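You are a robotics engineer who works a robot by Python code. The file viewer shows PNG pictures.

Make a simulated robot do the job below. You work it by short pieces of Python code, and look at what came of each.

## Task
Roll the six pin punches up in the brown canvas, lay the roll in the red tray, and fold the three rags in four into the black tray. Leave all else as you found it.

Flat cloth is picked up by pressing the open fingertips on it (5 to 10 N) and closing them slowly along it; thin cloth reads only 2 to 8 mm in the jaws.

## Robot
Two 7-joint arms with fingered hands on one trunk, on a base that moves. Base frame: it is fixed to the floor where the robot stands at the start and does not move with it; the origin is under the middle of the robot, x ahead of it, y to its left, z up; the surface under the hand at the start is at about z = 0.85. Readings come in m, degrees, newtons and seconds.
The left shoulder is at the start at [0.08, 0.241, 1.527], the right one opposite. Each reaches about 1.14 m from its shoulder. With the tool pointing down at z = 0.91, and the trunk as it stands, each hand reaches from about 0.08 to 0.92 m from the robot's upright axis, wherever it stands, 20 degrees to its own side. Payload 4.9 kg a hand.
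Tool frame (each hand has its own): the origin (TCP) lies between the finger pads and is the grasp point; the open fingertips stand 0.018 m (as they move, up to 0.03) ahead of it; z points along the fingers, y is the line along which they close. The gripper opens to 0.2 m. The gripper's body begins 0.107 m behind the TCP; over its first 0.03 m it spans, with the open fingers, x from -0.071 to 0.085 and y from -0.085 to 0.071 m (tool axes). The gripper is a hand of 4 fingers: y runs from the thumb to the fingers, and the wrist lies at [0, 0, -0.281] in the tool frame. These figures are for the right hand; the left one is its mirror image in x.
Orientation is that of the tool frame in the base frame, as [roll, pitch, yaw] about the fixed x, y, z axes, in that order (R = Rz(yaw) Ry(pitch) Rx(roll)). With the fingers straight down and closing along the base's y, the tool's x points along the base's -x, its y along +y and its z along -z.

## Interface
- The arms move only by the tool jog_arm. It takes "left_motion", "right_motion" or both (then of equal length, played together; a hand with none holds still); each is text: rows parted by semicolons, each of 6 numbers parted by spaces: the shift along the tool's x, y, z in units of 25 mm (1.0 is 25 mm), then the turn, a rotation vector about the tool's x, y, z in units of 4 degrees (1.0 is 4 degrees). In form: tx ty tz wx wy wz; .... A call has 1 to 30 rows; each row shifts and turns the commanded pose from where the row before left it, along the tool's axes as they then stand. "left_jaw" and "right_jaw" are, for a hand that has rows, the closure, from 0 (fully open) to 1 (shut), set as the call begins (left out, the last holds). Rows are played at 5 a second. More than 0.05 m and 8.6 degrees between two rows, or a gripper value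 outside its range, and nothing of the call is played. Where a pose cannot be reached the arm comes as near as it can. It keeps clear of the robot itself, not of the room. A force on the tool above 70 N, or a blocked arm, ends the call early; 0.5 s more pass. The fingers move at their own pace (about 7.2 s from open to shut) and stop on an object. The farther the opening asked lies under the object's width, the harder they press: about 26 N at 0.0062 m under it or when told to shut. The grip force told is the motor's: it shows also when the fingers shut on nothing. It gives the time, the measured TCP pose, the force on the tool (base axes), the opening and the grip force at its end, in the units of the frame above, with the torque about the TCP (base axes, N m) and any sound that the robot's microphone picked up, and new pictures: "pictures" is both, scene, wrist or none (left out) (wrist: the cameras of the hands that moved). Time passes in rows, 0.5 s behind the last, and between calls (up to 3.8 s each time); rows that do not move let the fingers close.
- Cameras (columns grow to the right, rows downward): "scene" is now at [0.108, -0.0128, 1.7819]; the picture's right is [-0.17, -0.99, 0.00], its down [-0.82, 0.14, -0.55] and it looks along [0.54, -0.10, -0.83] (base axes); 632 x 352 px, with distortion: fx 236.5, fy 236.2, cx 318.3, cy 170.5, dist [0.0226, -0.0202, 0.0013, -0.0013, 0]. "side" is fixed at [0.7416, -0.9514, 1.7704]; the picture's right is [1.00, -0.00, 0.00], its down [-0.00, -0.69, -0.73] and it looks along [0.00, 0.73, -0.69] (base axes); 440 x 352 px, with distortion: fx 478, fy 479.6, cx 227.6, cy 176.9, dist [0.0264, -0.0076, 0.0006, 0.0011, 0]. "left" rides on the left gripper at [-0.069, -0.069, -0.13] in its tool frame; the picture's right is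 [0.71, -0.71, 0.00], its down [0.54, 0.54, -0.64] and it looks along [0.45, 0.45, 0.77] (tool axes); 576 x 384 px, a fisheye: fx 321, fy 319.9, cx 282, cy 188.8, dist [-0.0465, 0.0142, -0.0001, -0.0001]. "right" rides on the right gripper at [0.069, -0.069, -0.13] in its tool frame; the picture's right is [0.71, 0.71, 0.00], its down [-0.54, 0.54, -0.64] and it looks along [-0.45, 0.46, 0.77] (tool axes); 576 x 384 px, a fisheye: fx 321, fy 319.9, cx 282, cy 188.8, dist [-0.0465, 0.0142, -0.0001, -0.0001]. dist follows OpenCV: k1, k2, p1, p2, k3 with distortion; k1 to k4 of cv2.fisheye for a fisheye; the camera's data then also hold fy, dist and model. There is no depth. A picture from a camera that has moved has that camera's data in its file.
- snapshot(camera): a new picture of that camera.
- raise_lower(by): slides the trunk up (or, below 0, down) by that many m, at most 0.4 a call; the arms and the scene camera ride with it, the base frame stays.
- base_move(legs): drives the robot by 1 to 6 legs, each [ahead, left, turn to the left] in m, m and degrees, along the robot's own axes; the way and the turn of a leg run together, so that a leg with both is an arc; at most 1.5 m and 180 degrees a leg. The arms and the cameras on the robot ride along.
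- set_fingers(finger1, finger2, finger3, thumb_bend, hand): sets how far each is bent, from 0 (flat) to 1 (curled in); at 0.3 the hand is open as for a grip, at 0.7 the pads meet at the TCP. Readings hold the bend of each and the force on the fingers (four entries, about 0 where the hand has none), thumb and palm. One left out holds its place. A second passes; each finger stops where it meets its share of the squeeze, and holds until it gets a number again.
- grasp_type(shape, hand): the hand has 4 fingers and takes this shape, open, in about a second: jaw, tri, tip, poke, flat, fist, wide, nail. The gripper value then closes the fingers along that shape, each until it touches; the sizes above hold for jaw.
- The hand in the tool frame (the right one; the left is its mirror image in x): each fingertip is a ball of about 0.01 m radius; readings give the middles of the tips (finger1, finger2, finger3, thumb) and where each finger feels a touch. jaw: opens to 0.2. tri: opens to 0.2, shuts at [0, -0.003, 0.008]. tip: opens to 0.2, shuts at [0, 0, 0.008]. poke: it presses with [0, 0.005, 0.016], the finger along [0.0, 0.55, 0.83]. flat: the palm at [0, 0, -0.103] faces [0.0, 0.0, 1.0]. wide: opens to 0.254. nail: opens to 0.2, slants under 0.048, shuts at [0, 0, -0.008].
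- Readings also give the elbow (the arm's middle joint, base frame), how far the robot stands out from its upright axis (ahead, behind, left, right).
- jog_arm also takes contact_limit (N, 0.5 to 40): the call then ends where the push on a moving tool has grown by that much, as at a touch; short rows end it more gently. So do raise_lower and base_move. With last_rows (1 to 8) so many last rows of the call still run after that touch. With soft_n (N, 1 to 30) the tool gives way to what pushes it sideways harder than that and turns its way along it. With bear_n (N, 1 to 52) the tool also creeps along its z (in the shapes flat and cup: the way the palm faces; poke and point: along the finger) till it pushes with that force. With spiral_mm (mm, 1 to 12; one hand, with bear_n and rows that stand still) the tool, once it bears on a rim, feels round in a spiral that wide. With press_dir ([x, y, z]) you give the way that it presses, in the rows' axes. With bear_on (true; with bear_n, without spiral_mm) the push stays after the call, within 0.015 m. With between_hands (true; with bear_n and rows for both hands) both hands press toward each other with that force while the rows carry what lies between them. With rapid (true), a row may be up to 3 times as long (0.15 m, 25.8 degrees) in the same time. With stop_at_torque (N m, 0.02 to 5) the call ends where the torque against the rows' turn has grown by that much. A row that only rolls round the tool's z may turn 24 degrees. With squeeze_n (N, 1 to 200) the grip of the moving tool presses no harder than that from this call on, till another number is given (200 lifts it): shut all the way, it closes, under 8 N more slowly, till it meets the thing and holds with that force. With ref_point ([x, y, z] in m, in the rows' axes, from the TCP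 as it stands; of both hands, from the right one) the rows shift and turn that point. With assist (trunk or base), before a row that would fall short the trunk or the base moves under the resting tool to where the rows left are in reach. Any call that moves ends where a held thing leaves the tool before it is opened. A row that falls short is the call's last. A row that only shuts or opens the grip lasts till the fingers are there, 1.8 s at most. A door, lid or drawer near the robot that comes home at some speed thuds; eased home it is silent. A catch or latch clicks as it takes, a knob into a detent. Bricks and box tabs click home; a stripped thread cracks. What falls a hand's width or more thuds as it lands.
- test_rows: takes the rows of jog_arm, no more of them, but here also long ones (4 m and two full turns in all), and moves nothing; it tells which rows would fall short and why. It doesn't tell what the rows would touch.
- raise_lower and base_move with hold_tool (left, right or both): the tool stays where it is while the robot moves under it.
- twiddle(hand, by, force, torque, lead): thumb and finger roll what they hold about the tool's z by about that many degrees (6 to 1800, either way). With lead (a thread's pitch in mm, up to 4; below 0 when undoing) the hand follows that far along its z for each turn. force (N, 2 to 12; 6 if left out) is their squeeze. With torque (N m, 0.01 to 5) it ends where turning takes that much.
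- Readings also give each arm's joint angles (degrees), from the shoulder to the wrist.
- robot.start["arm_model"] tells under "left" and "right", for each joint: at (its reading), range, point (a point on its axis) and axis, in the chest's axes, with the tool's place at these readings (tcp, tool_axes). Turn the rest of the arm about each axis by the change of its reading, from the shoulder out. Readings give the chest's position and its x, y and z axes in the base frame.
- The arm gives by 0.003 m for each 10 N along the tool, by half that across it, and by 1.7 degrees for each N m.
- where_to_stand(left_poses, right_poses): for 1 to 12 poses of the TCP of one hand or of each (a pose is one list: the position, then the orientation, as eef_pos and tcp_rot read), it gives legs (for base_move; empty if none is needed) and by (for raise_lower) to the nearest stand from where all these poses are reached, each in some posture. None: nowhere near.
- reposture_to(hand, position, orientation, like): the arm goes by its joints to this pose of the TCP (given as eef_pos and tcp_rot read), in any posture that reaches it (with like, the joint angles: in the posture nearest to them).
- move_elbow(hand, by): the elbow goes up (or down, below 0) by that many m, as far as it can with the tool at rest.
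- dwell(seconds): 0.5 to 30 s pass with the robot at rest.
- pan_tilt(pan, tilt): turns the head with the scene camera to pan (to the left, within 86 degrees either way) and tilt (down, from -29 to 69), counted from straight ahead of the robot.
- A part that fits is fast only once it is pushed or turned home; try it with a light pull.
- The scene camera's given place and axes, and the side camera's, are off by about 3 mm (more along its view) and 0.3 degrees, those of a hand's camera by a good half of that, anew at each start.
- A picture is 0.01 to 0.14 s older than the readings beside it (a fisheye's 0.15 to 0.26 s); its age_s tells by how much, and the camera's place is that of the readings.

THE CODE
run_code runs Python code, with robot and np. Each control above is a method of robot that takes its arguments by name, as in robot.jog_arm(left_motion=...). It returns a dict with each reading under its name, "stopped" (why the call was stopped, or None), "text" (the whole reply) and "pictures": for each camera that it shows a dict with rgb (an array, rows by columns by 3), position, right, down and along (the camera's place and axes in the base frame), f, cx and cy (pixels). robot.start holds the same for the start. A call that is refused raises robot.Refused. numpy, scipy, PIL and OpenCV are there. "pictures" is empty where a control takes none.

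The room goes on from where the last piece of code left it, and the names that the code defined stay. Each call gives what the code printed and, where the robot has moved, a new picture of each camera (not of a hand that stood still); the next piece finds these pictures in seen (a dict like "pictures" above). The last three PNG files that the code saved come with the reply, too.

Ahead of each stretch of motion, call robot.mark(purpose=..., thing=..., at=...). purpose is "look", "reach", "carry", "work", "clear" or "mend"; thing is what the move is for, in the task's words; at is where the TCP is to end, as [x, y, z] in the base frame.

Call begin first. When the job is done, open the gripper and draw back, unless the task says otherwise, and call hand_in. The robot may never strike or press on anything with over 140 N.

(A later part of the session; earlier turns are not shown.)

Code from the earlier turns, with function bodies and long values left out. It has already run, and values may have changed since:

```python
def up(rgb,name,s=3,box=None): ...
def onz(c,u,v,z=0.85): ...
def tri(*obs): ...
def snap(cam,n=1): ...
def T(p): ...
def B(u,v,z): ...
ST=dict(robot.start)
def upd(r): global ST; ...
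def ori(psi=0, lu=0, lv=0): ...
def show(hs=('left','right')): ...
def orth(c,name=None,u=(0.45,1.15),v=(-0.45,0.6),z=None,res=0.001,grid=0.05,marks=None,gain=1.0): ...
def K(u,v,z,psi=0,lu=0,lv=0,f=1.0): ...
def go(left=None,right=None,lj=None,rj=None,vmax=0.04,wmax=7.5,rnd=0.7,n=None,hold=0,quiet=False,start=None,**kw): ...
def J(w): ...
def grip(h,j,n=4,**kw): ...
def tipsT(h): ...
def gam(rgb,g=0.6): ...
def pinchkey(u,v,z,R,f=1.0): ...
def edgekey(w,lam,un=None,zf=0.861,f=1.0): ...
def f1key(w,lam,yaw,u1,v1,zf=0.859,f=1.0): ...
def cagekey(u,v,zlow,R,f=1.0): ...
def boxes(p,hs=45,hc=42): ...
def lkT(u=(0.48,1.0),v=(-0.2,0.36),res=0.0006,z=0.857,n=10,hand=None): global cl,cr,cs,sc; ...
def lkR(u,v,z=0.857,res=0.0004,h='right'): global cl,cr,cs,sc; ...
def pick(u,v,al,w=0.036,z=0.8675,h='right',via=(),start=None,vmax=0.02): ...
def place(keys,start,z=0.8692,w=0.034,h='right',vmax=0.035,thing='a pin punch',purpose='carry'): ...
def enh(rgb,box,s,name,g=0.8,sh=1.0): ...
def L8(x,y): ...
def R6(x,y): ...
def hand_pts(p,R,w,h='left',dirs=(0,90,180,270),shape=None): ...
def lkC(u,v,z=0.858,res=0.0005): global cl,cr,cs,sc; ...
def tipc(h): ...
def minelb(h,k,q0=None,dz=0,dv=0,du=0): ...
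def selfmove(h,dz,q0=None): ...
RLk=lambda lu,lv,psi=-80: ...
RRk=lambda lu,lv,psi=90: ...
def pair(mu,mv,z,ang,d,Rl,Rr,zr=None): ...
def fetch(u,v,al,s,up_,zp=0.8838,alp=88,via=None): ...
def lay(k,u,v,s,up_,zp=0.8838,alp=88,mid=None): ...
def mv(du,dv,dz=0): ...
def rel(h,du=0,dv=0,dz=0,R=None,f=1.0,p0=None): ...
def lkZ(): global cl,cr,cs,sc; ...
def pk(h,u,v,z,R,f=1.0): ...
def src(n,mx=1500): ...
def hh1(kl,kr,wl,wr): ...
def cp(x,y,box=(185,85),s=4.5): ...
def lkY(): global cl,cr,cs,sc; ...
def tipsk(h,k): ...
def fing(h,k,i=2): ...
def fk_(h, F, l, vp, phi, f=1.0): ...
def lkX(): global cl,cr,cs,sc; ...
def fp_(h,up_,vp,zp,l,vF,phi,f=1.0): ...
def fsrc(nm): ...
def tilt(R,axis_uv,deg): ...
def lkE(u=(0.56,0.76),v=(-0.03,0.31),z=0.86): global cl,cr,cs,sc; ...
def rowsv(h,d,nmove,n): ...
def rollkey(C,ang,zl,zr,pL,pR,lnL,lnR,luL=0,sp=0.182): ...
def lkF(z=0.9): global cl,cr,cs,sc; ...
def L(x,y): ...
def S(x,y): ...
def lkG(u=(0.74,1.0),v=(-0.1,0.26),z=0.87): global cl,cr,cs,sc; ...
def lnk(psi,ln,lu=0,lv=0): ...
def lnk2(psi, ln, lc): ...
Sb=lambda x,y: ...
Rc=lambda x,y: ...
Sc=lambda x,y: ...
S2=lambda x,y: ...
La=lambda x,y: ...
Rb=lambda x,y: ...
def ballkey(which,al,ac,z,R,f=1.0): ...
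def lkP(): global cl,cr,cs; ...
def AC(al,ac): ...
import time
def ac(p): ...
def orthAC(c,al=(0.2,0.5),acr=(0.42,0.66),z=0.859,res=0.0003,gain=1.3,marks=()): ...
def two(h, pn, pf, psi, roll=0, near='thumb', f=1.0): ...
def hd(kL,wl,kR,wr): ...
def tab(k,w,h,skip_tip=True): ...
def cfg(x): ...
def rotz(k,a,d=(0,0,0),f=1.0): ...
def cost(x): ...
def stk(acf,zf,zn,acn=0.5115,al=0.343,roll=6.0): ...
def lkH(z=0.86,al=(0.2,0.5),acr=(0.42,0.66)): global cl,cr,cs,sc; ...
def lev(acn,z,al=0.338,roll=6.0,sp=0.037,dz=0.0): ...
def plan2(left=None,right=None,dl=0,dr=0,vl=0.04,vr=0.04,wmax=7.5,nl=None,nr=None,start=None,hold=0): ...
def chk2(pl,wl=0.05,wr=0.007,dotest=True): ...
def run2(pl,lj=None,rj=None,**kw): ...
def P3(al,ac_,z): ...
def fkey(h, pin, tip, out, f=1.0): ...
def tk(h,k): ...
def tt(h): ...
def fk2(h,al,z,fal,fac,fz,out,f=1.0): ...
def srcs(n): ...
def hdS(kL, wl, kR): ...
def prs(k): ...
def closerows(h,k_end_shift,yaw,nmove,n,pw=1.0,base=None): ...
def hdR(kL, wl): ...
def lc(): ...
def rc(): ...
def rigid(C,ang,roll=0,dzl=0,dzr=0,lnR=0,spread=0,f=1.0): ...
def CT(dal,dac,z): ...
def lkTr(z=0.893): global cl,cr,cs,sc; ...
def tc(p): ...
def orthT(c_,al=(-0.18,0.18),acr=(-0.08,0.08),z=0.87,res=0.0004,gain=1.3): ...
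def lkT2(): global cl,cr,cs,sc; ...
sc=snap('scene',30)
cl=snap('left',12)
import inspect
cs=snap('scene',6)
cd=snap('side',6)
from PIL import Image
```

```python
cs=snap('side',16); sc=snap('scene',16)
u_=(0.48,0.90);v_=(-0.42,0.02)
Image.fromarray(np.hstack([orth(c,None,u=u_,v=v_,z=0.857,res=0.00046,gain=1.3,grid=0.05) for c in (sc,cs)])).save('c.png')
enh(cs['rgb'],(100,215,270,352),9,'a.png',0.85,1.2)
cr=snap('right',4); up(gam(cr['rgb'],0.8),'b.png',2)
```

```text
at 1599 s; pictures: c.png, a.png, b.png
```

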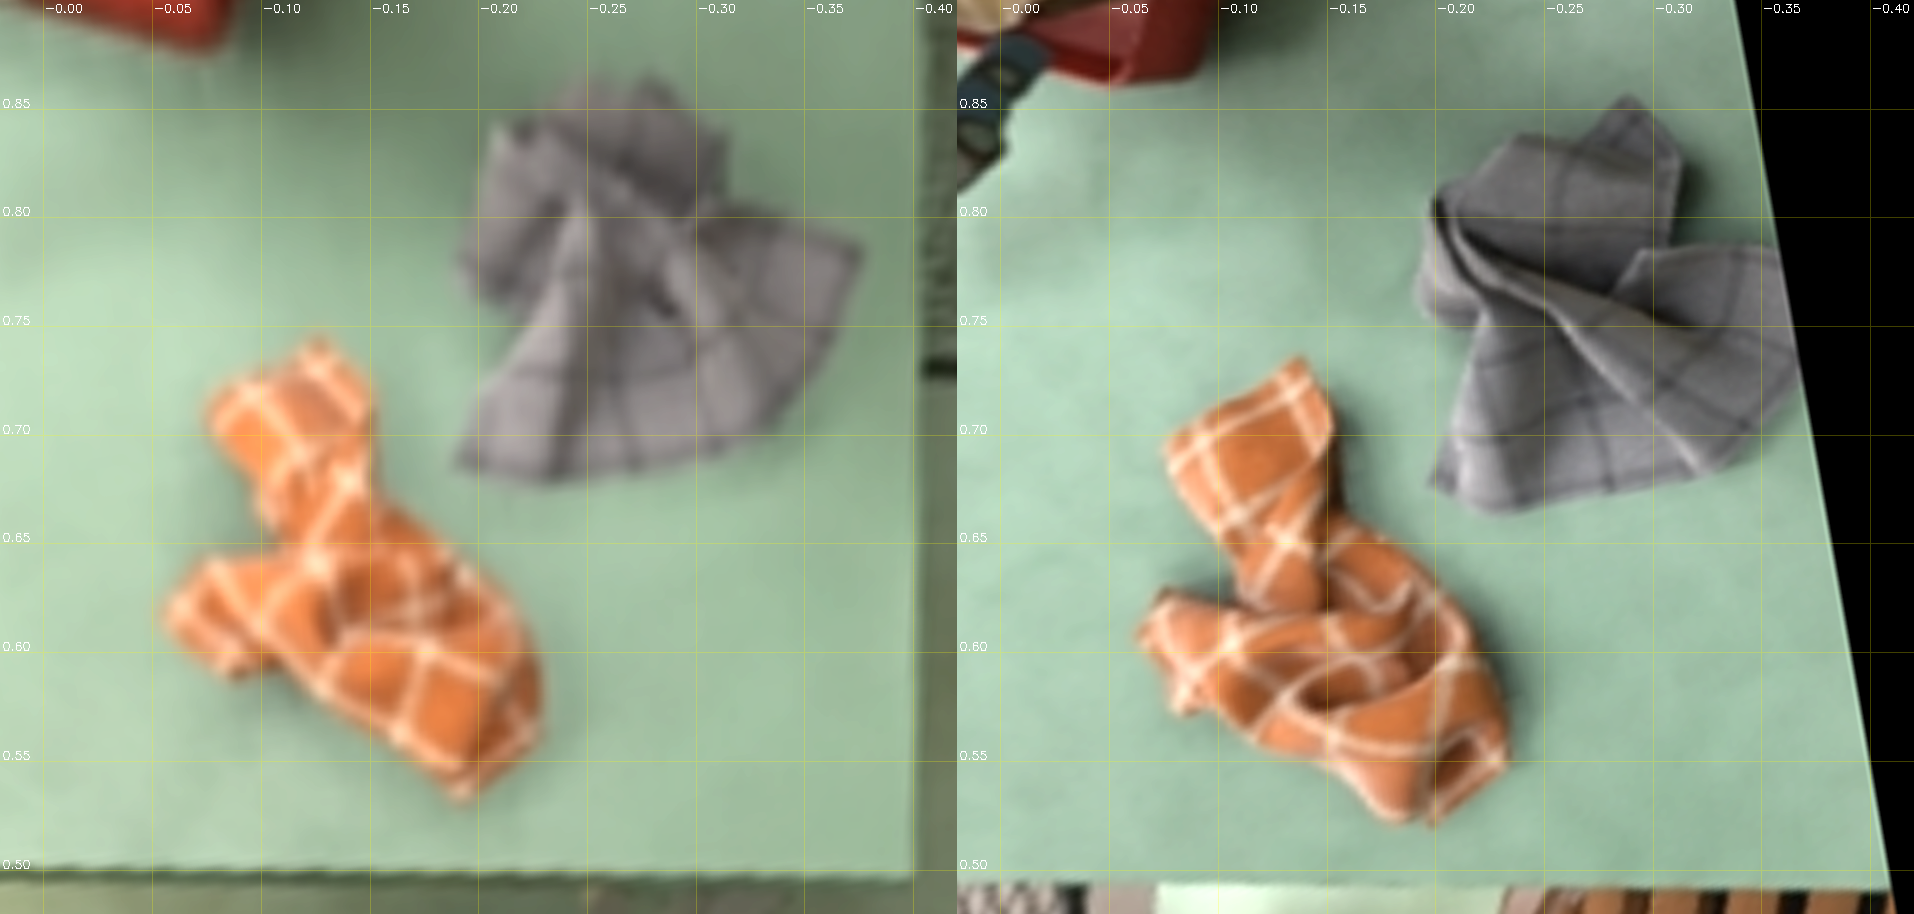

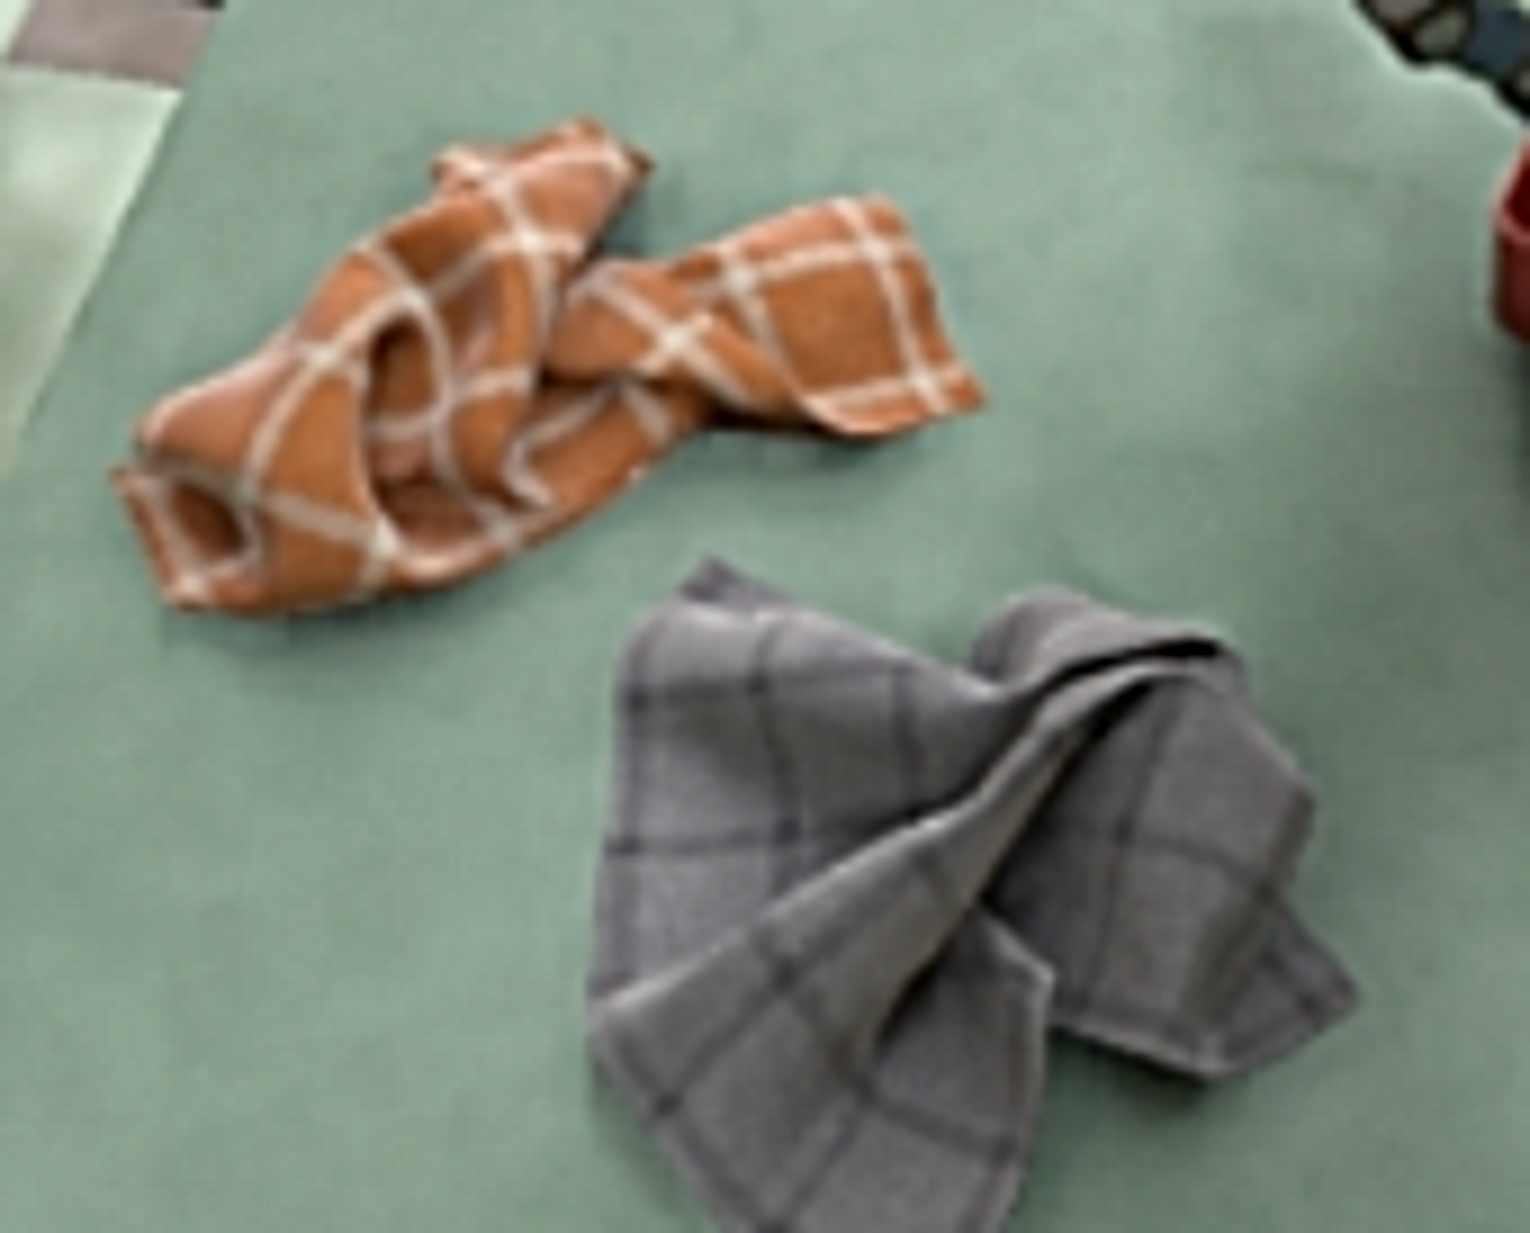

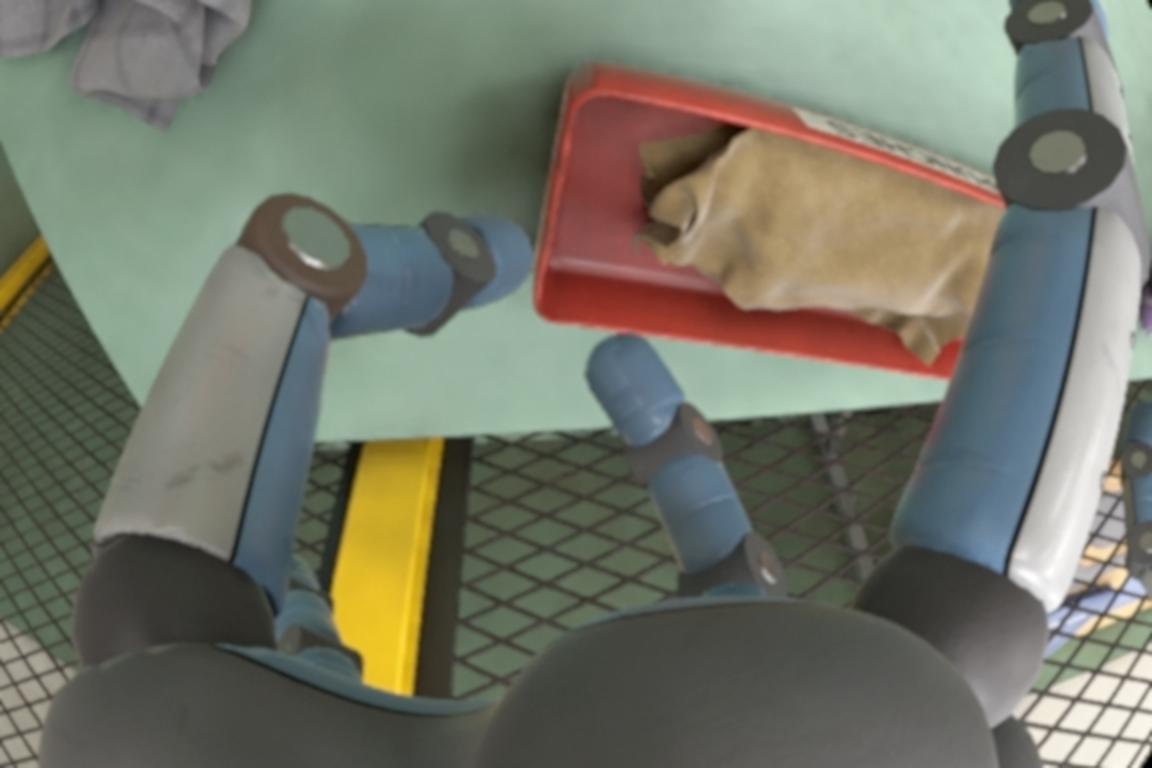

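```python
robot.mark(purpose="reach",thing="orange rag",at=[float(x) for x in B(0.70,-0.12,0.99)])
r=upd(robot.raise_lower(by=0.12)); show()
r=upd(robot.grasp_type(shape='tip',hand='left')); print(ST['left_shape'],ST['left_fingertips'])
pl=plan2(left=[K(0.68,0.17,1.04,-75)],right=[K(0.70,-0.115,0.99,-20)])
chk2(pl,0.045,0.045)
```

```text
t 1600.7 stopped None
left uvz [0.9603 0.2004 1.1085] psi,lu,lv [-55.1  -3.9   0.3] F [-1.0, -1.0, -0.9] w 0.0406 grip 0.0 ff [0.0, 0.0, 0.0, 0.1, 0.0, 0.1] 
    elbow [0.5506 0.3033 1.519 ] q [14.5, 85.8, -109.9, 54.3, 97.0, -67.5, -33.4]
right uvz [ 0.9003 -0.0996  1.1096] psi,lu,lv [39.8 -4.1 -0.2] F [-0.8, -1.9, 0.7] w 0.029 grip 0.1 ff [0.0, 0.0, 0.0, 0.1, 0.1, 0.0] 
    elbow [ 0.7443 -0.4492  1.583 ] q [34.1, 94.6, -117.3, 94.1, 88.2, -61.3, 38.7]
tip [[-0.1417, -0.0001, -0.0094], [0.0004, 0.1091, 0.0093], [0.1418, -0.0004, -0.0106], [-0.0003, -0.1074, 0.0095]]
hand-hand [83, 75, 78, 94, 86, 71, 71, 83, 93, 96]
left black,red,table,lf,bf [129.2 179.2 181.2 273.8  53.5] [8 5 8 0 0]
   elbow v 0.31 0.437 q [  36.   90. -123.  106.   79.  -59.  -19.]
right black,red,table,lf,bf [269.  136.4 131.2 517.8 141.4] [7 6 9 5 0]
   elbow v -0.475 -0.447 q [  38.   81. -124.  112.   67.  -63.  121.]
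every row is in reach
at 1602 s; pictures: scene, right, left, side
```

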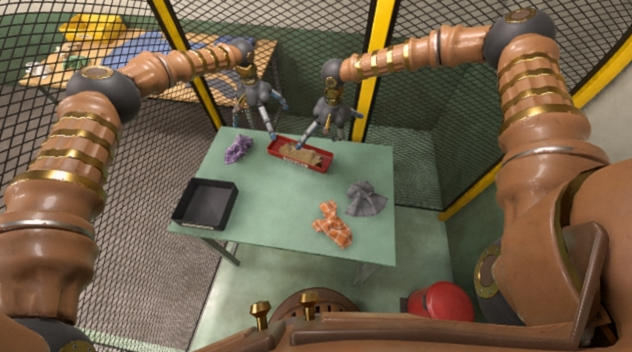

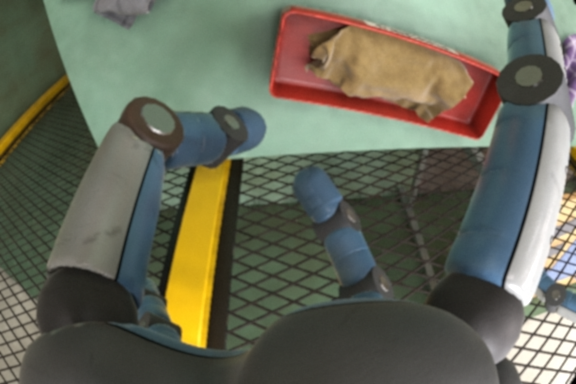

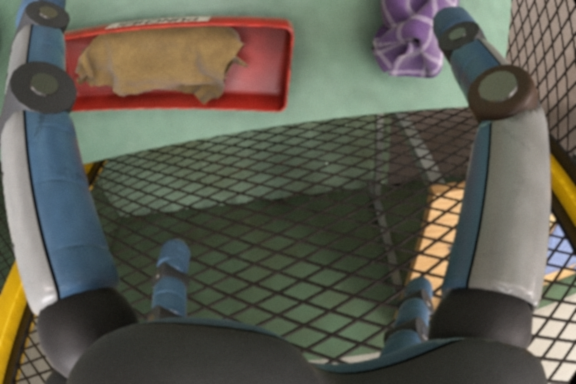

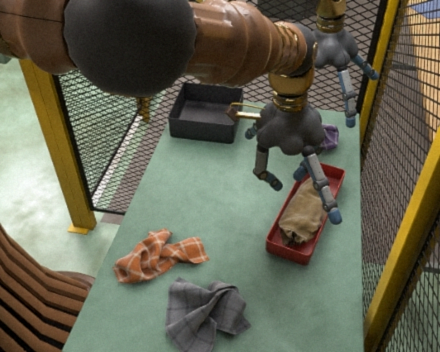

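```python
pl=plan2(left=[K(0.60,0.12,1.03,-100)],right=[K(0.70,-0.115,0.99,-20)])
chk2(pl,0.12,0.045)
```

```text
hand-hand [83, 75, 78, 92, 63, 37, 28, 40, 50, 46, 60, 62]
left black,red,table,lf,bf [130.  179.6 160.5 276.4  51.4] [10  3 11  0  0]
   elbow v 0.309 0.434 q [  35.   90. -127.  119.   70.  -58.  -29.]
right black,red,table,lf,bf [269.  136.4 131.2 517.8 141.4] [7 6 9 5 0]
   elbow v -0.475 -0.447 q [  38.   81. -124.  112.   67.  -63.  121.]
every row is in reach
at 1602 s; pictures: scene, side
```

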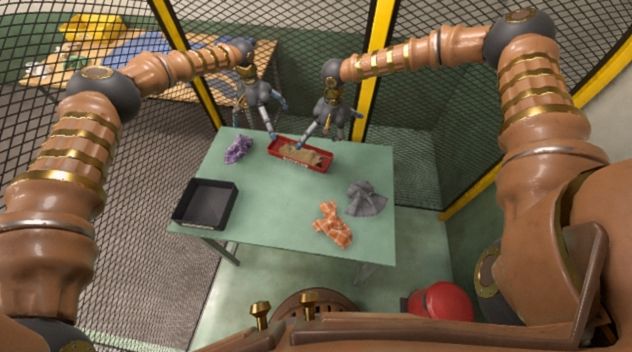

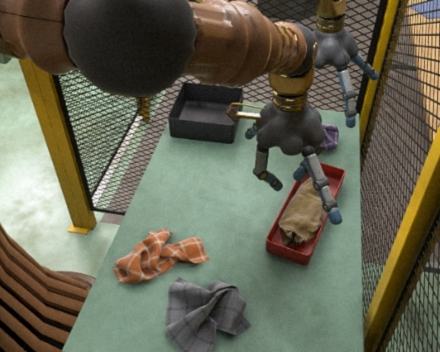

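```python
pl=plan2(left=[K(0.60,0.12,1.03,-100)],right=[K(0.70,-0.115,0.99,-20)],vl=0.032,vr=0.03)
r=run2(pl,J(0.042),J(0.042))
cl=snap('left',4);cr=snap('right',4)
up(gam(cr['rgb'],0.9),'a.png',2.5); up(gam(cl['rgb'],0.9),'b.png',2.5)
Image.fromarray(np.hstack([orth(c,None,u=(0.48,0.78),v=(-0.28,0.0),z=0.86,res=0.0003,gain=1.1,grid=0.02) for c in (cr,cl)])).save('c.png')
```

```text
t 1605.7 stopped None
left uvz [0.6002 0.1203 1.0282] psi,lu,lv [-99.8  -0.   -0.2] F [0.3, -1.2, -1.1] w 0.0416 grip 0.0 ff [0.1, 0.1, 0.0, 0.1, 0.0, 0.0] 
    elbow [0.4507 0.4336 1.538 ] q [34.9, 89.7, -126.8, 119.2, 69.2, -58.9, -27.5]
right uvz [ 0.6997 -0.117   0.9899] psi,lu,lv [-19.7   0.    0.1] F [1.5, -1.7, -0.9] w 0.0426 grip 0.0 ff [0.0, 0.1, 0.0, 0.1, 0.1, 0.0] 
    elbow [ 0.7313 -0.4729  1.485 ] q [37.2, 82.6, -125.3, 113.0, 66.9, -61.5, 121.8]
    err left [ 0.0002  0.0003 -0.0018] 0.28 rows 14
    err right [-0.0003 -0.002  -0.0001] 0.32 rows 14
    ['stops so far: 1']
at 1606 s; pictures: scene, right, left, side, a.png, b.png, c.png
```

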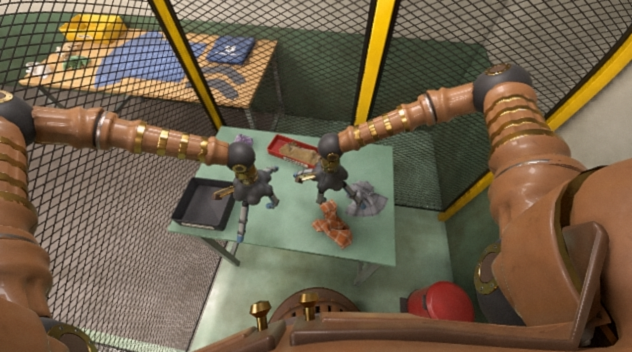

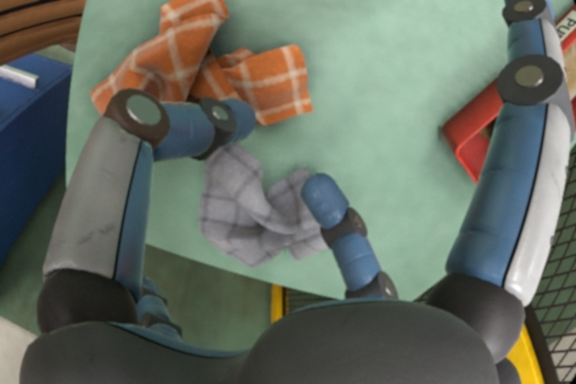

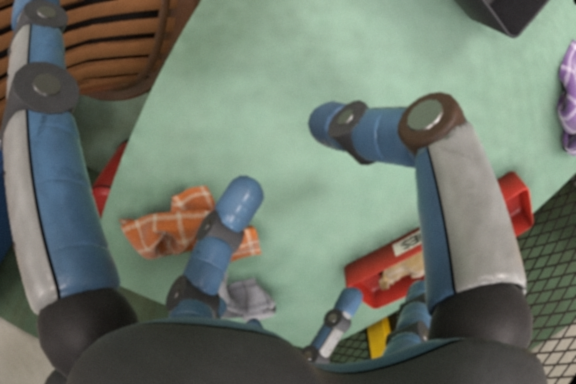

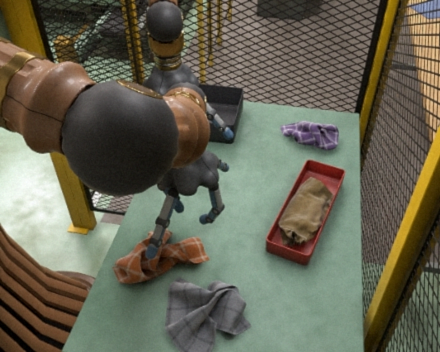

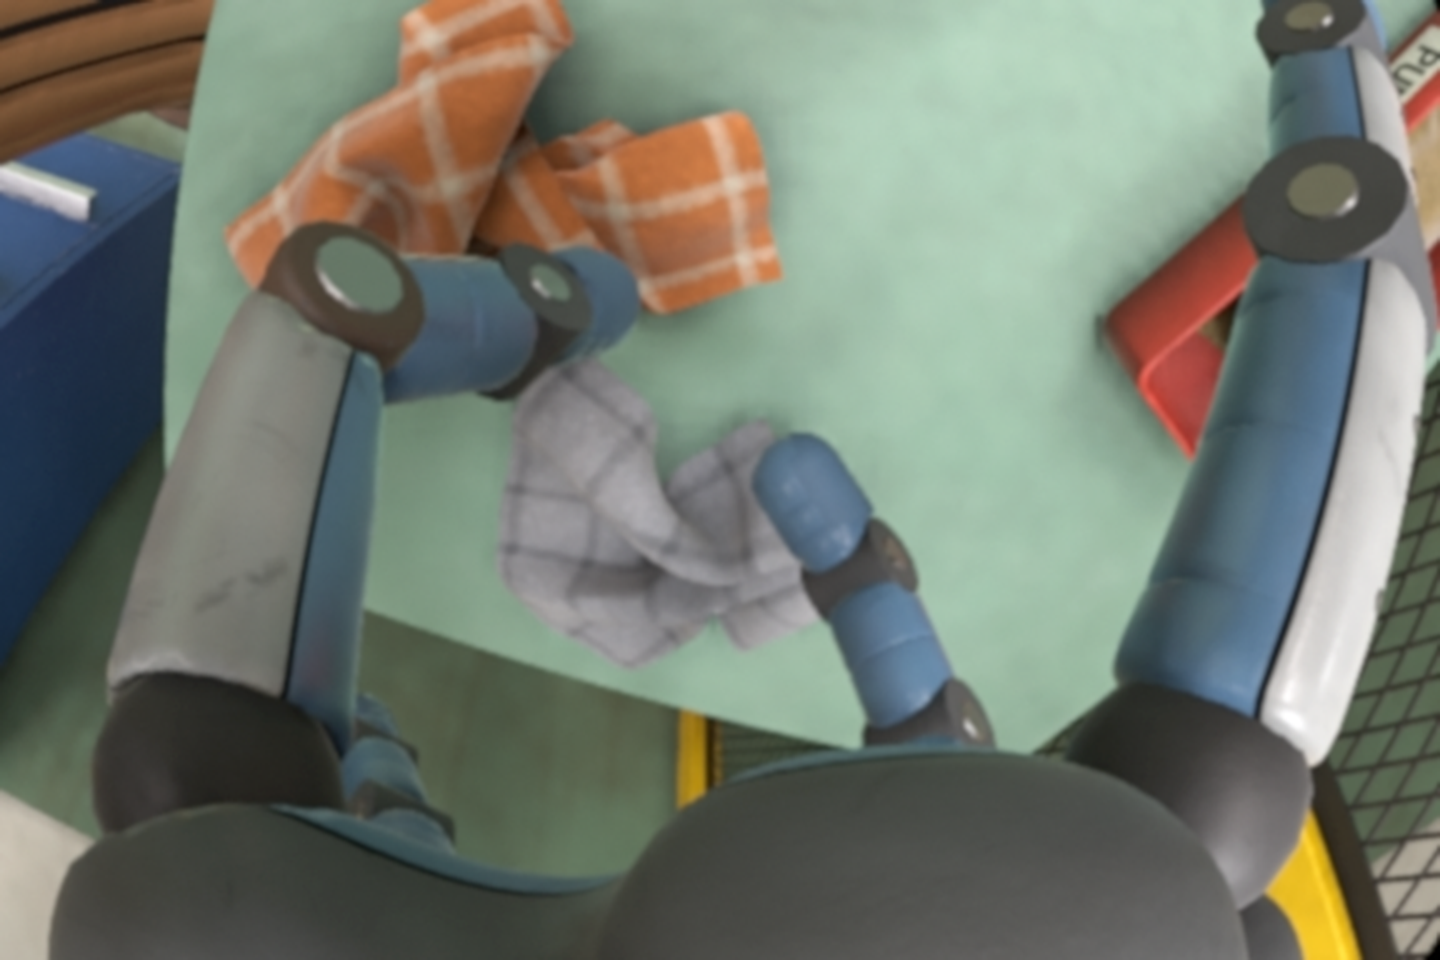

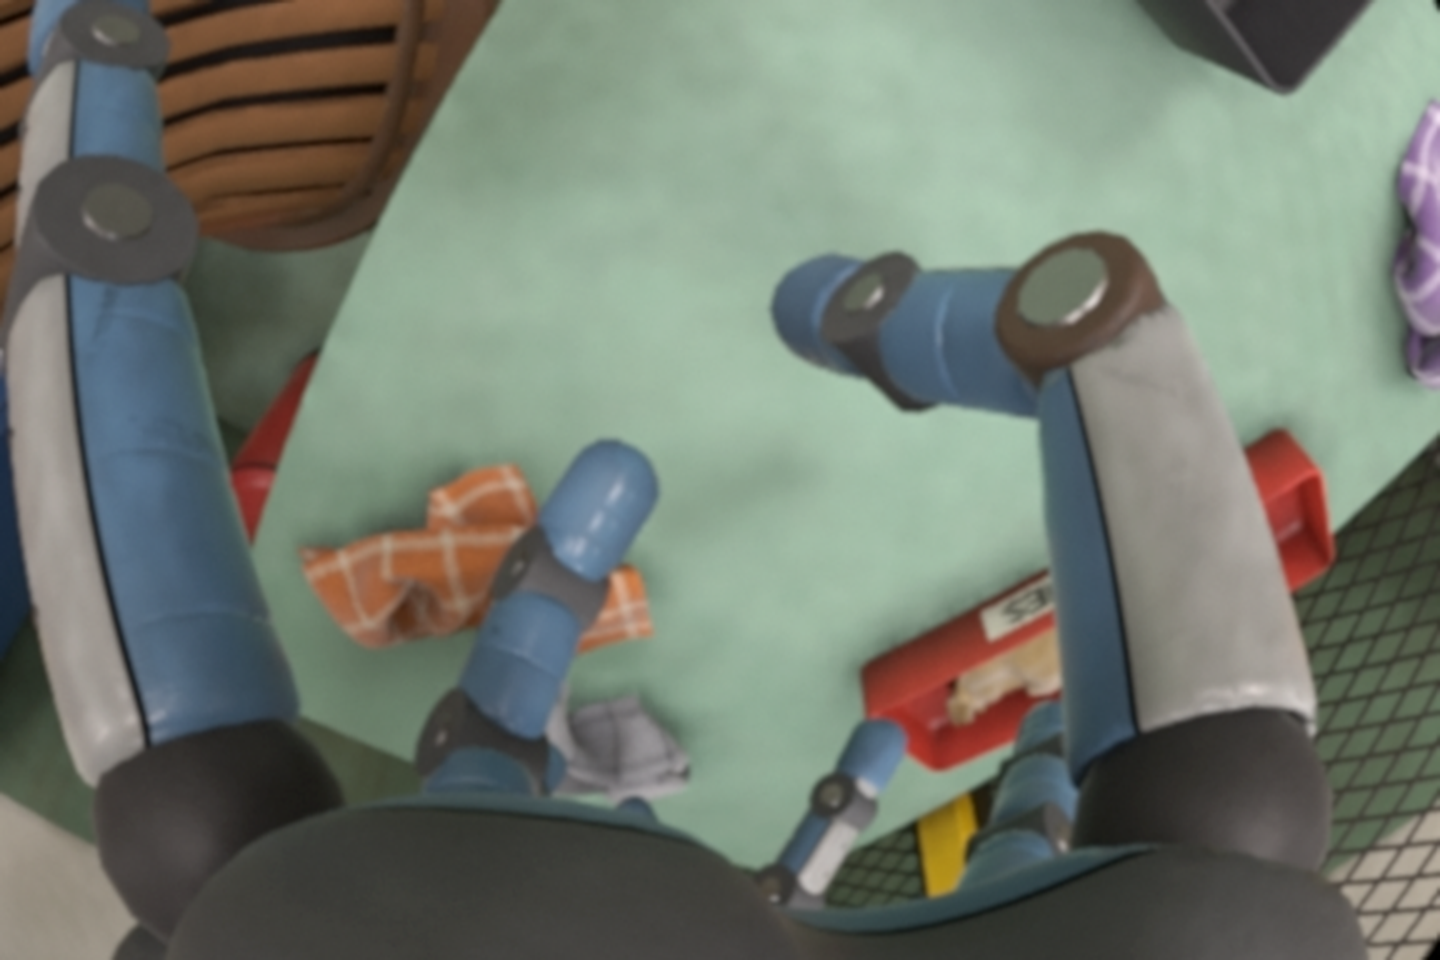

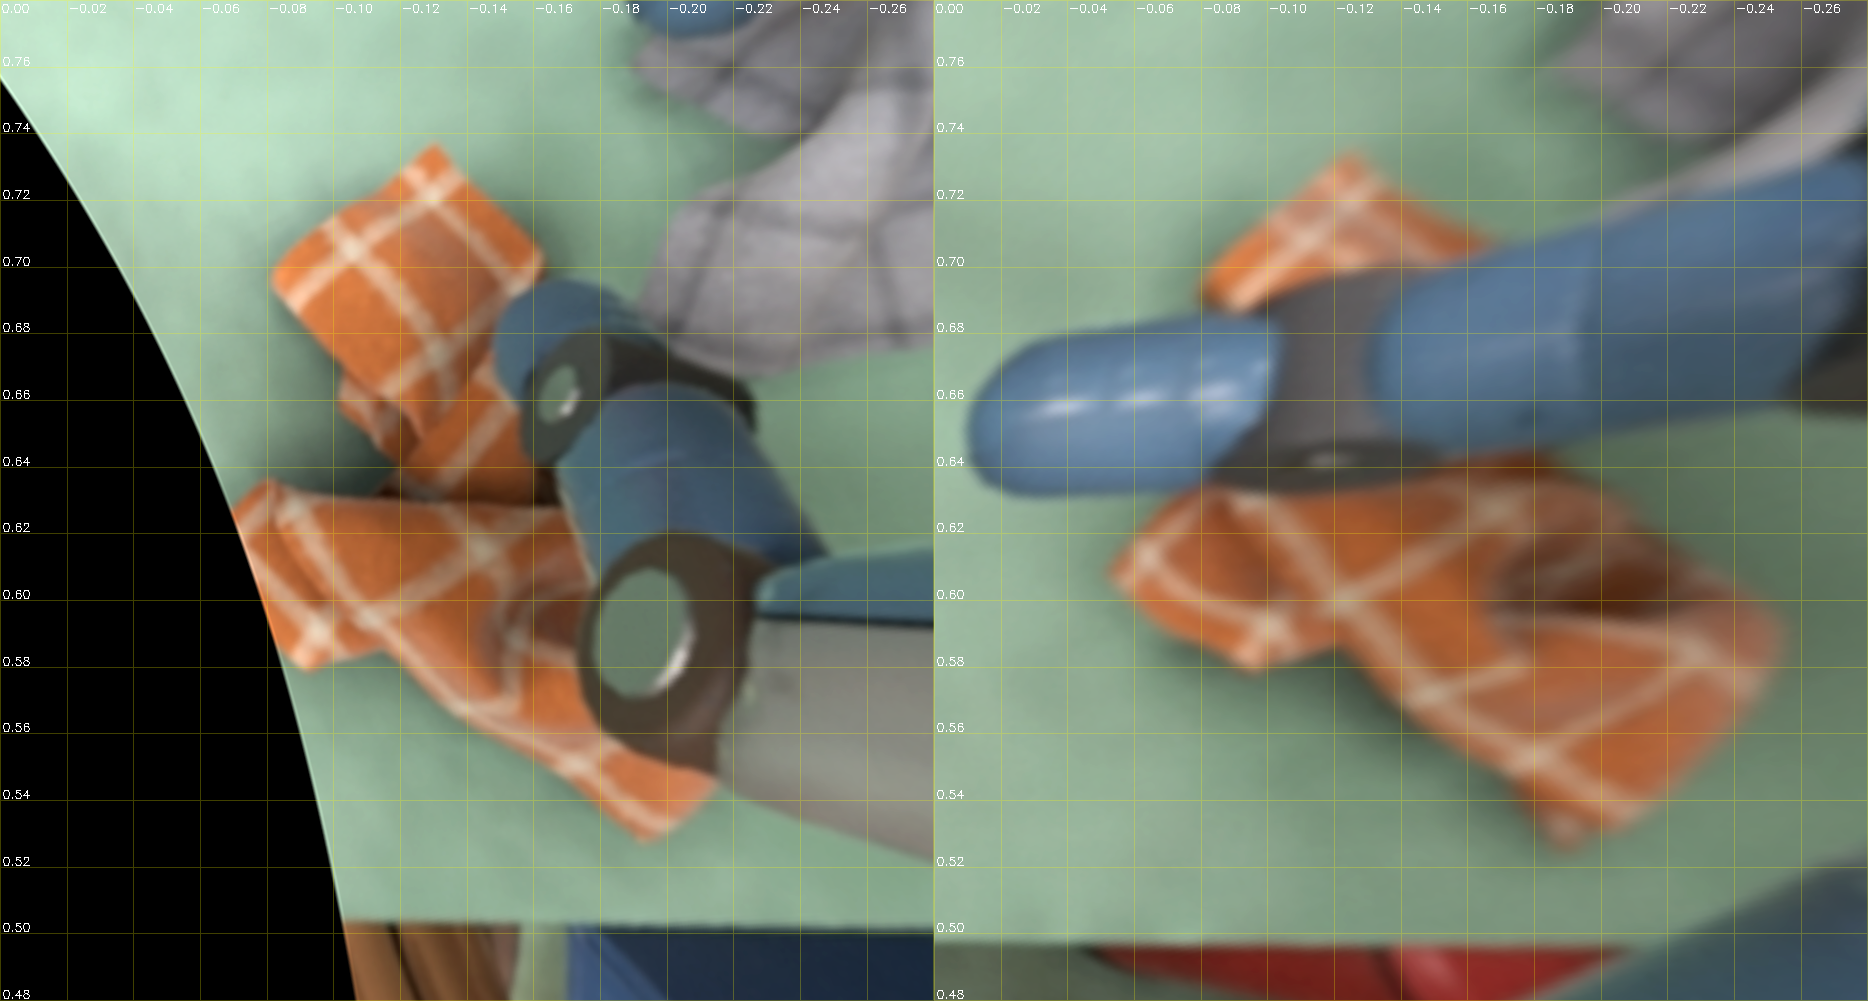

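```python
cr=snap('right',10); cl=snap('left',10)
a=enh(cr['rgb'],(190,25,330,140),7,None,0.9,1.5); b=enh(cs['rgb'],(160,228,216,274),17.5,None,0.85,1.2)
h=min(a.shape[0],b.shape[0]); Image.fromarray(np.hstack([a[:h],b[:h]])).save('a.png')
```

```text
at 1606 s; pictures: a.png
```

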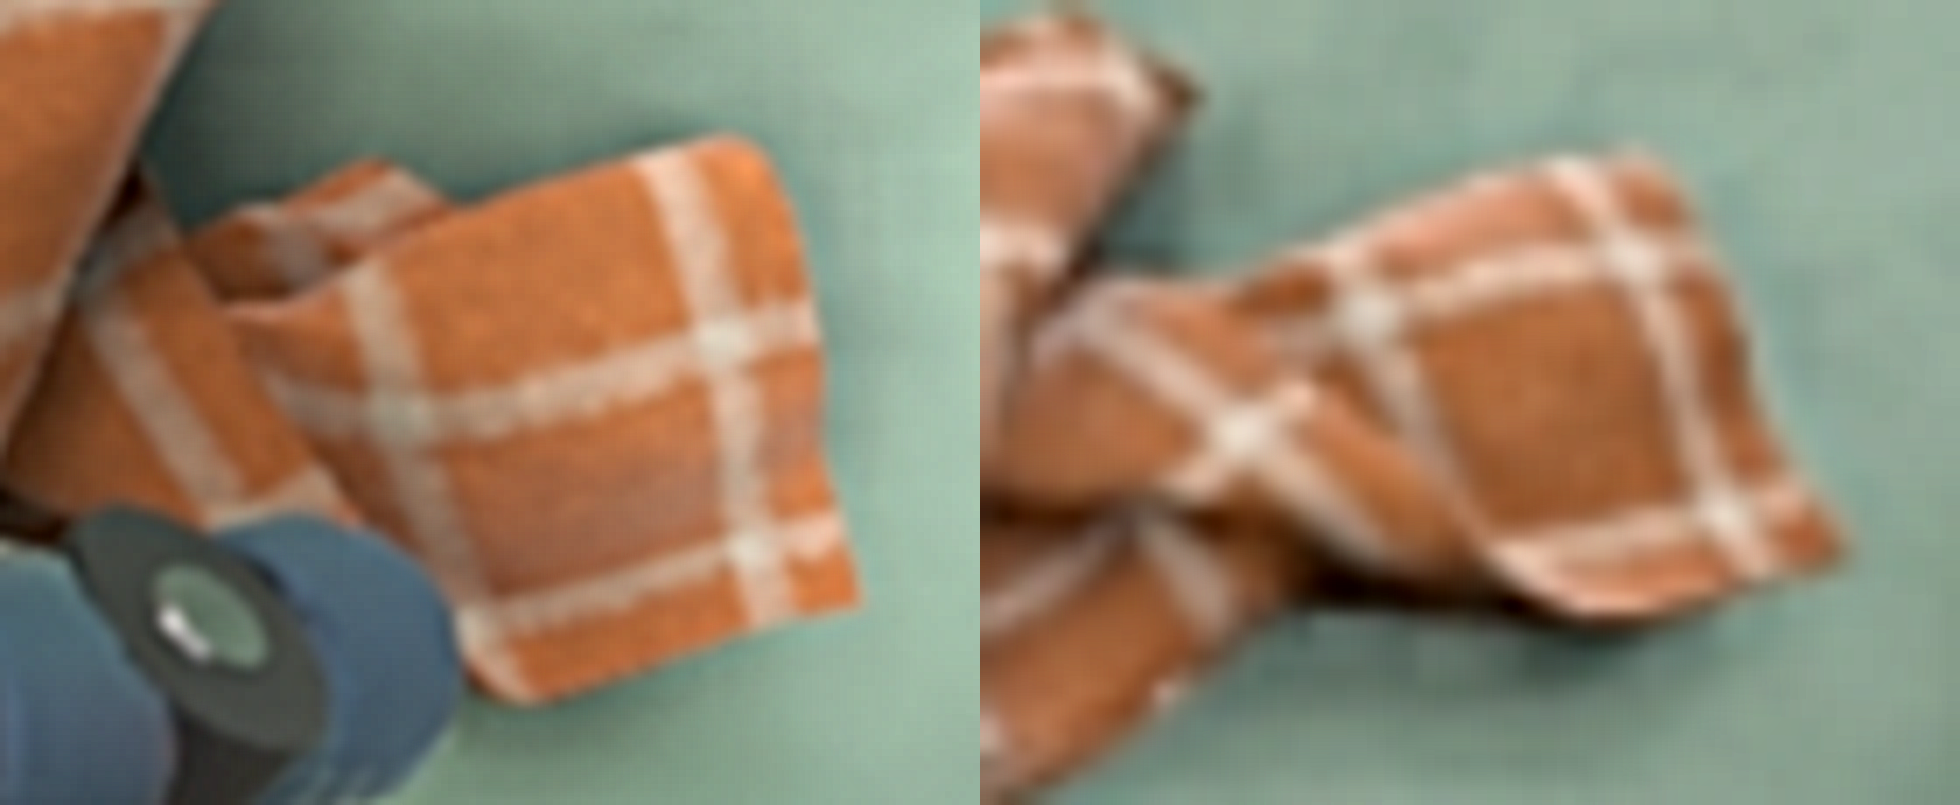

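```python
def R_(x,y): return (cr,190+x/7-0.5+0.07,25+y/7-0.5+0.07)
def S_(x,y): return (cs,160+(x-980)/17.5-0.5,228+y/17.5-0.5)
for nm,a,b in [('A',(860,603),(1850,545)),('x00',(750,555),(1720,515)),('x01',(720,345),(1630,260)),('x11',(400,420),(1365,315)),('x10',(470,625),(1510,555)),('foldend',(740,135),(1640,150))]:
    p,e=tri(R_(*a),S_(*b));print(nm,T(p),e, T(onz(*R_(*a),0.854)))
```

```text
A [ 0.7373 -0.1329  0.8546] [0.0015, 0.0015] [ 0.7389 -0.1327  0.854 ]
x00 [ 0.7201 -0.1324  0.8566] [0.0022, 0.0022] [ 0.7228 -0.1327  0.854 ]
x01 [ 0.7014 -0.1035  0.8711] [0.0019, 0.0019] [ 0.7063 -0.108   0.854 ]
x11 [ 0.6706 -0.1249  0.8786] [0.0024, 0.0024] [ 0.6744 -0.1341  0.854 ]
x10 [ 0.6932 -0.1516  0.8658] [0.0007, 0.0007] [ 0.6941 -0.1576  0.854 ]
foldend [ 0.695  -0.0799  0.8644] [0.0002, 0.0002] [ 0.6963 -0.0821  0.854 ]
at 1606 s; pictures: none, as the robot has not moved
```

```python
RA=ori(-23)
robot.mark(purpose="reach",thing="orange rag",at=[float(x) for x in B(0.7025,-0.124,0.868)])
k1=pinchkey(0.7025,-0.124,0.90,RA);k2=pinchkey(0.7025,-0.124,0.8605,RA,0.4)
r=go(right=[k1,k2],rj=J(0.031),vmax=0.03,hold=1)
print(tipsT('right'),ST['right_finger forces'])
cr=snap('right',4);up(gam(cr['rgb'],0.9),'a.png',2.5)
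```

```text
t 1608.0 stopped None
right uvz [ 0.7015 -0.1235  0.871 ] psi,lu,lv [-22.9   0.5   0.1] F [-0.3, 0.1, 9.6] w 0.0304 grip 0.1 ff [0.0, 0.0, 0.1, 0.0, 0.0, 0.0] 
    elbow [ 0.7118 -0.4551  1.404 ] q [35.3, 72.4, -131.0, 99.9, 60.8, -55.7, 121.3]
    err right [-0.001   0.0005  0.0025] 0.51 rows 9
    ["right joints allow a turn about the tool's z of: [110.0, -300.0]", 'stops so far: 1']
[array([0.7589, 0.0112, 0.8845]), array([ 0.7246, -0.1331,  0.8623]), array([ 0.6449, -0.258 ,  0.8848]), array([ 0.6787, -0.1143,  0.8637])] [0.0, 0.0, 0.1, 0.0, 0.0, 0.0]
at 1608 s; pictures: scene, right, side, a.png
```

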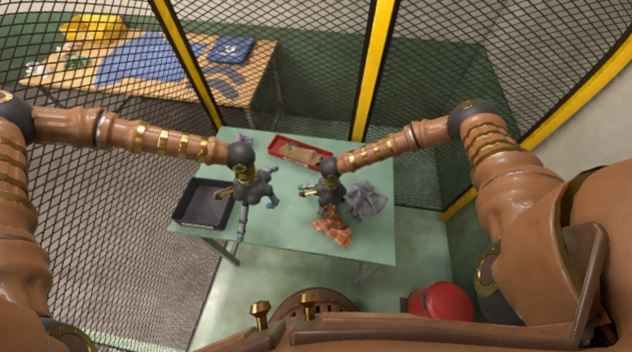

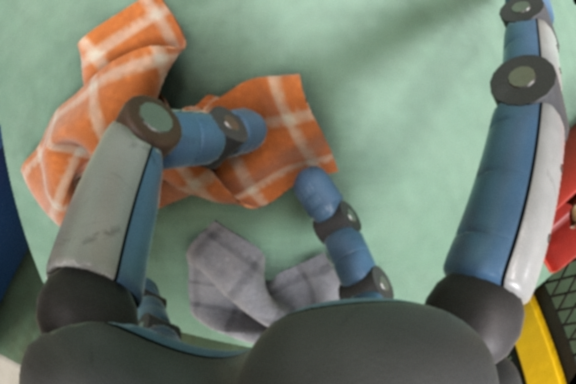

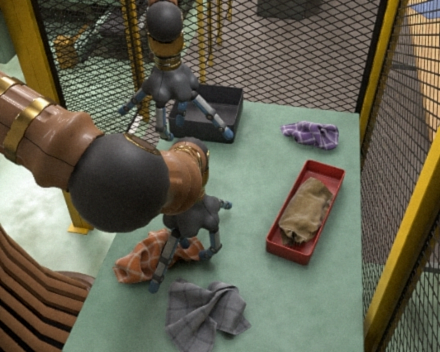

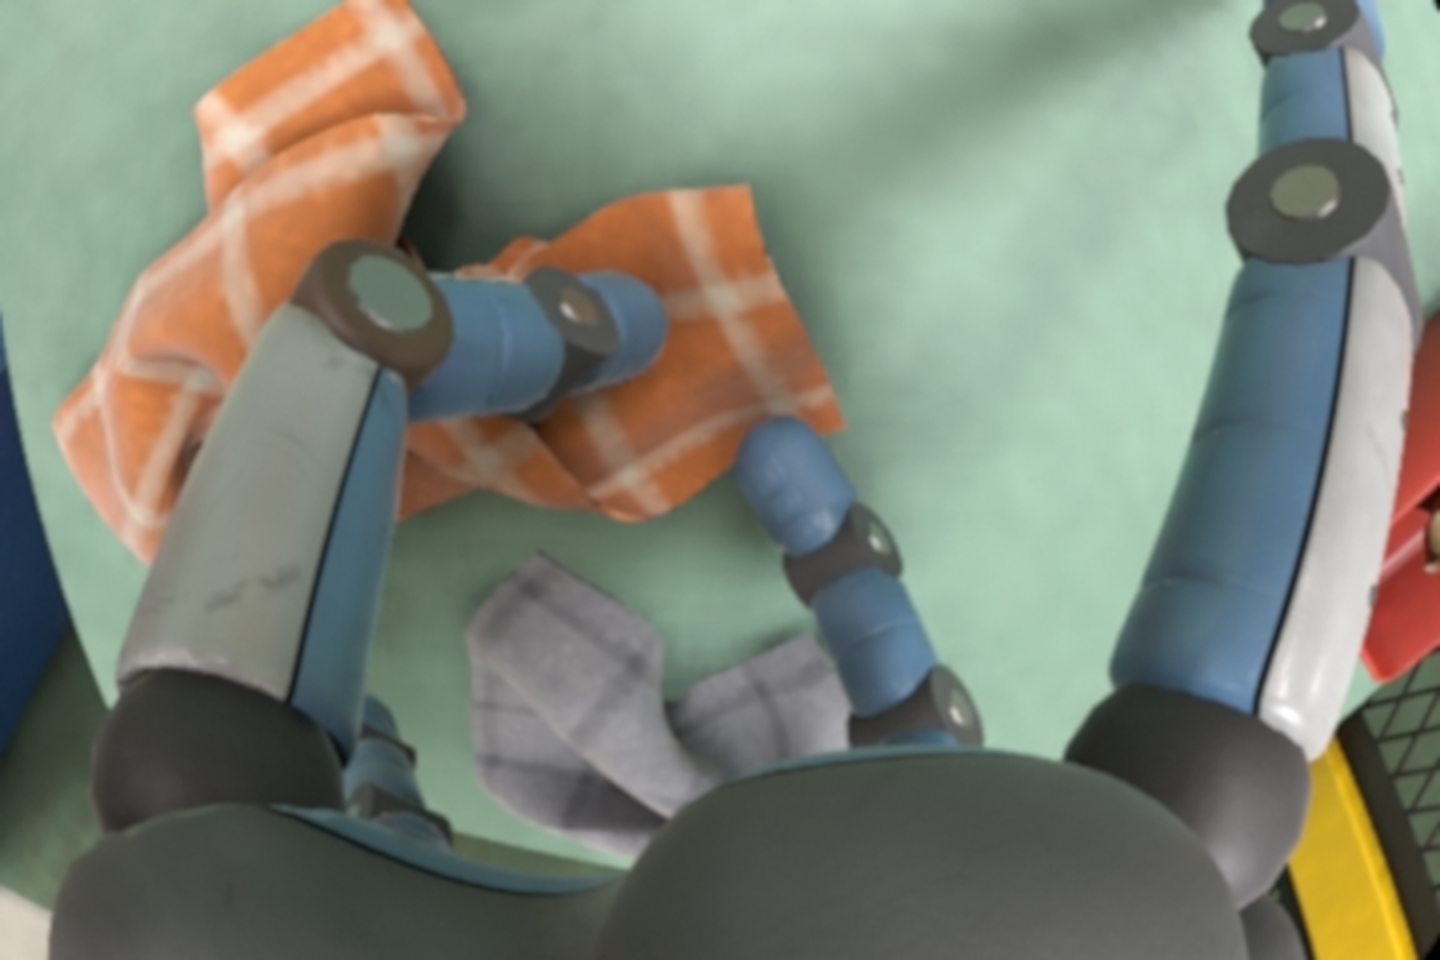

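```python
r=grip('right',1.0,8,bear_n=8)
cr=snap('right',4);up(gam(cr['rgb'],0.9),'a.png',2.5)
```

```text
t 1611.3 stopped None
right uvz [ 0.7028 -0.1233  0.871 ] psi,lu,lv [-23.    0.1   0.3] F [-0.2, 1.6, 7.3] w 0.0 grip 26.2 ff [0.0, 0.0, 0.1, 0.0, 0.0, 0.1] 
    elbow [ 0.7118 -0.4551  1.403 ] q [35.3, 72.3, -131.0, 99.9, 60.4, -55.9, 121.6]
   tips [[0.1152, 0.0002, 0.0059], [-0.0004, 0.0058, 0.0094], [-0.1161, -0.0003, 0.0058], [-0.0001, -0.0063, 0.0064]]
at 1611 s; pictures: scene, right, side, a.png
```

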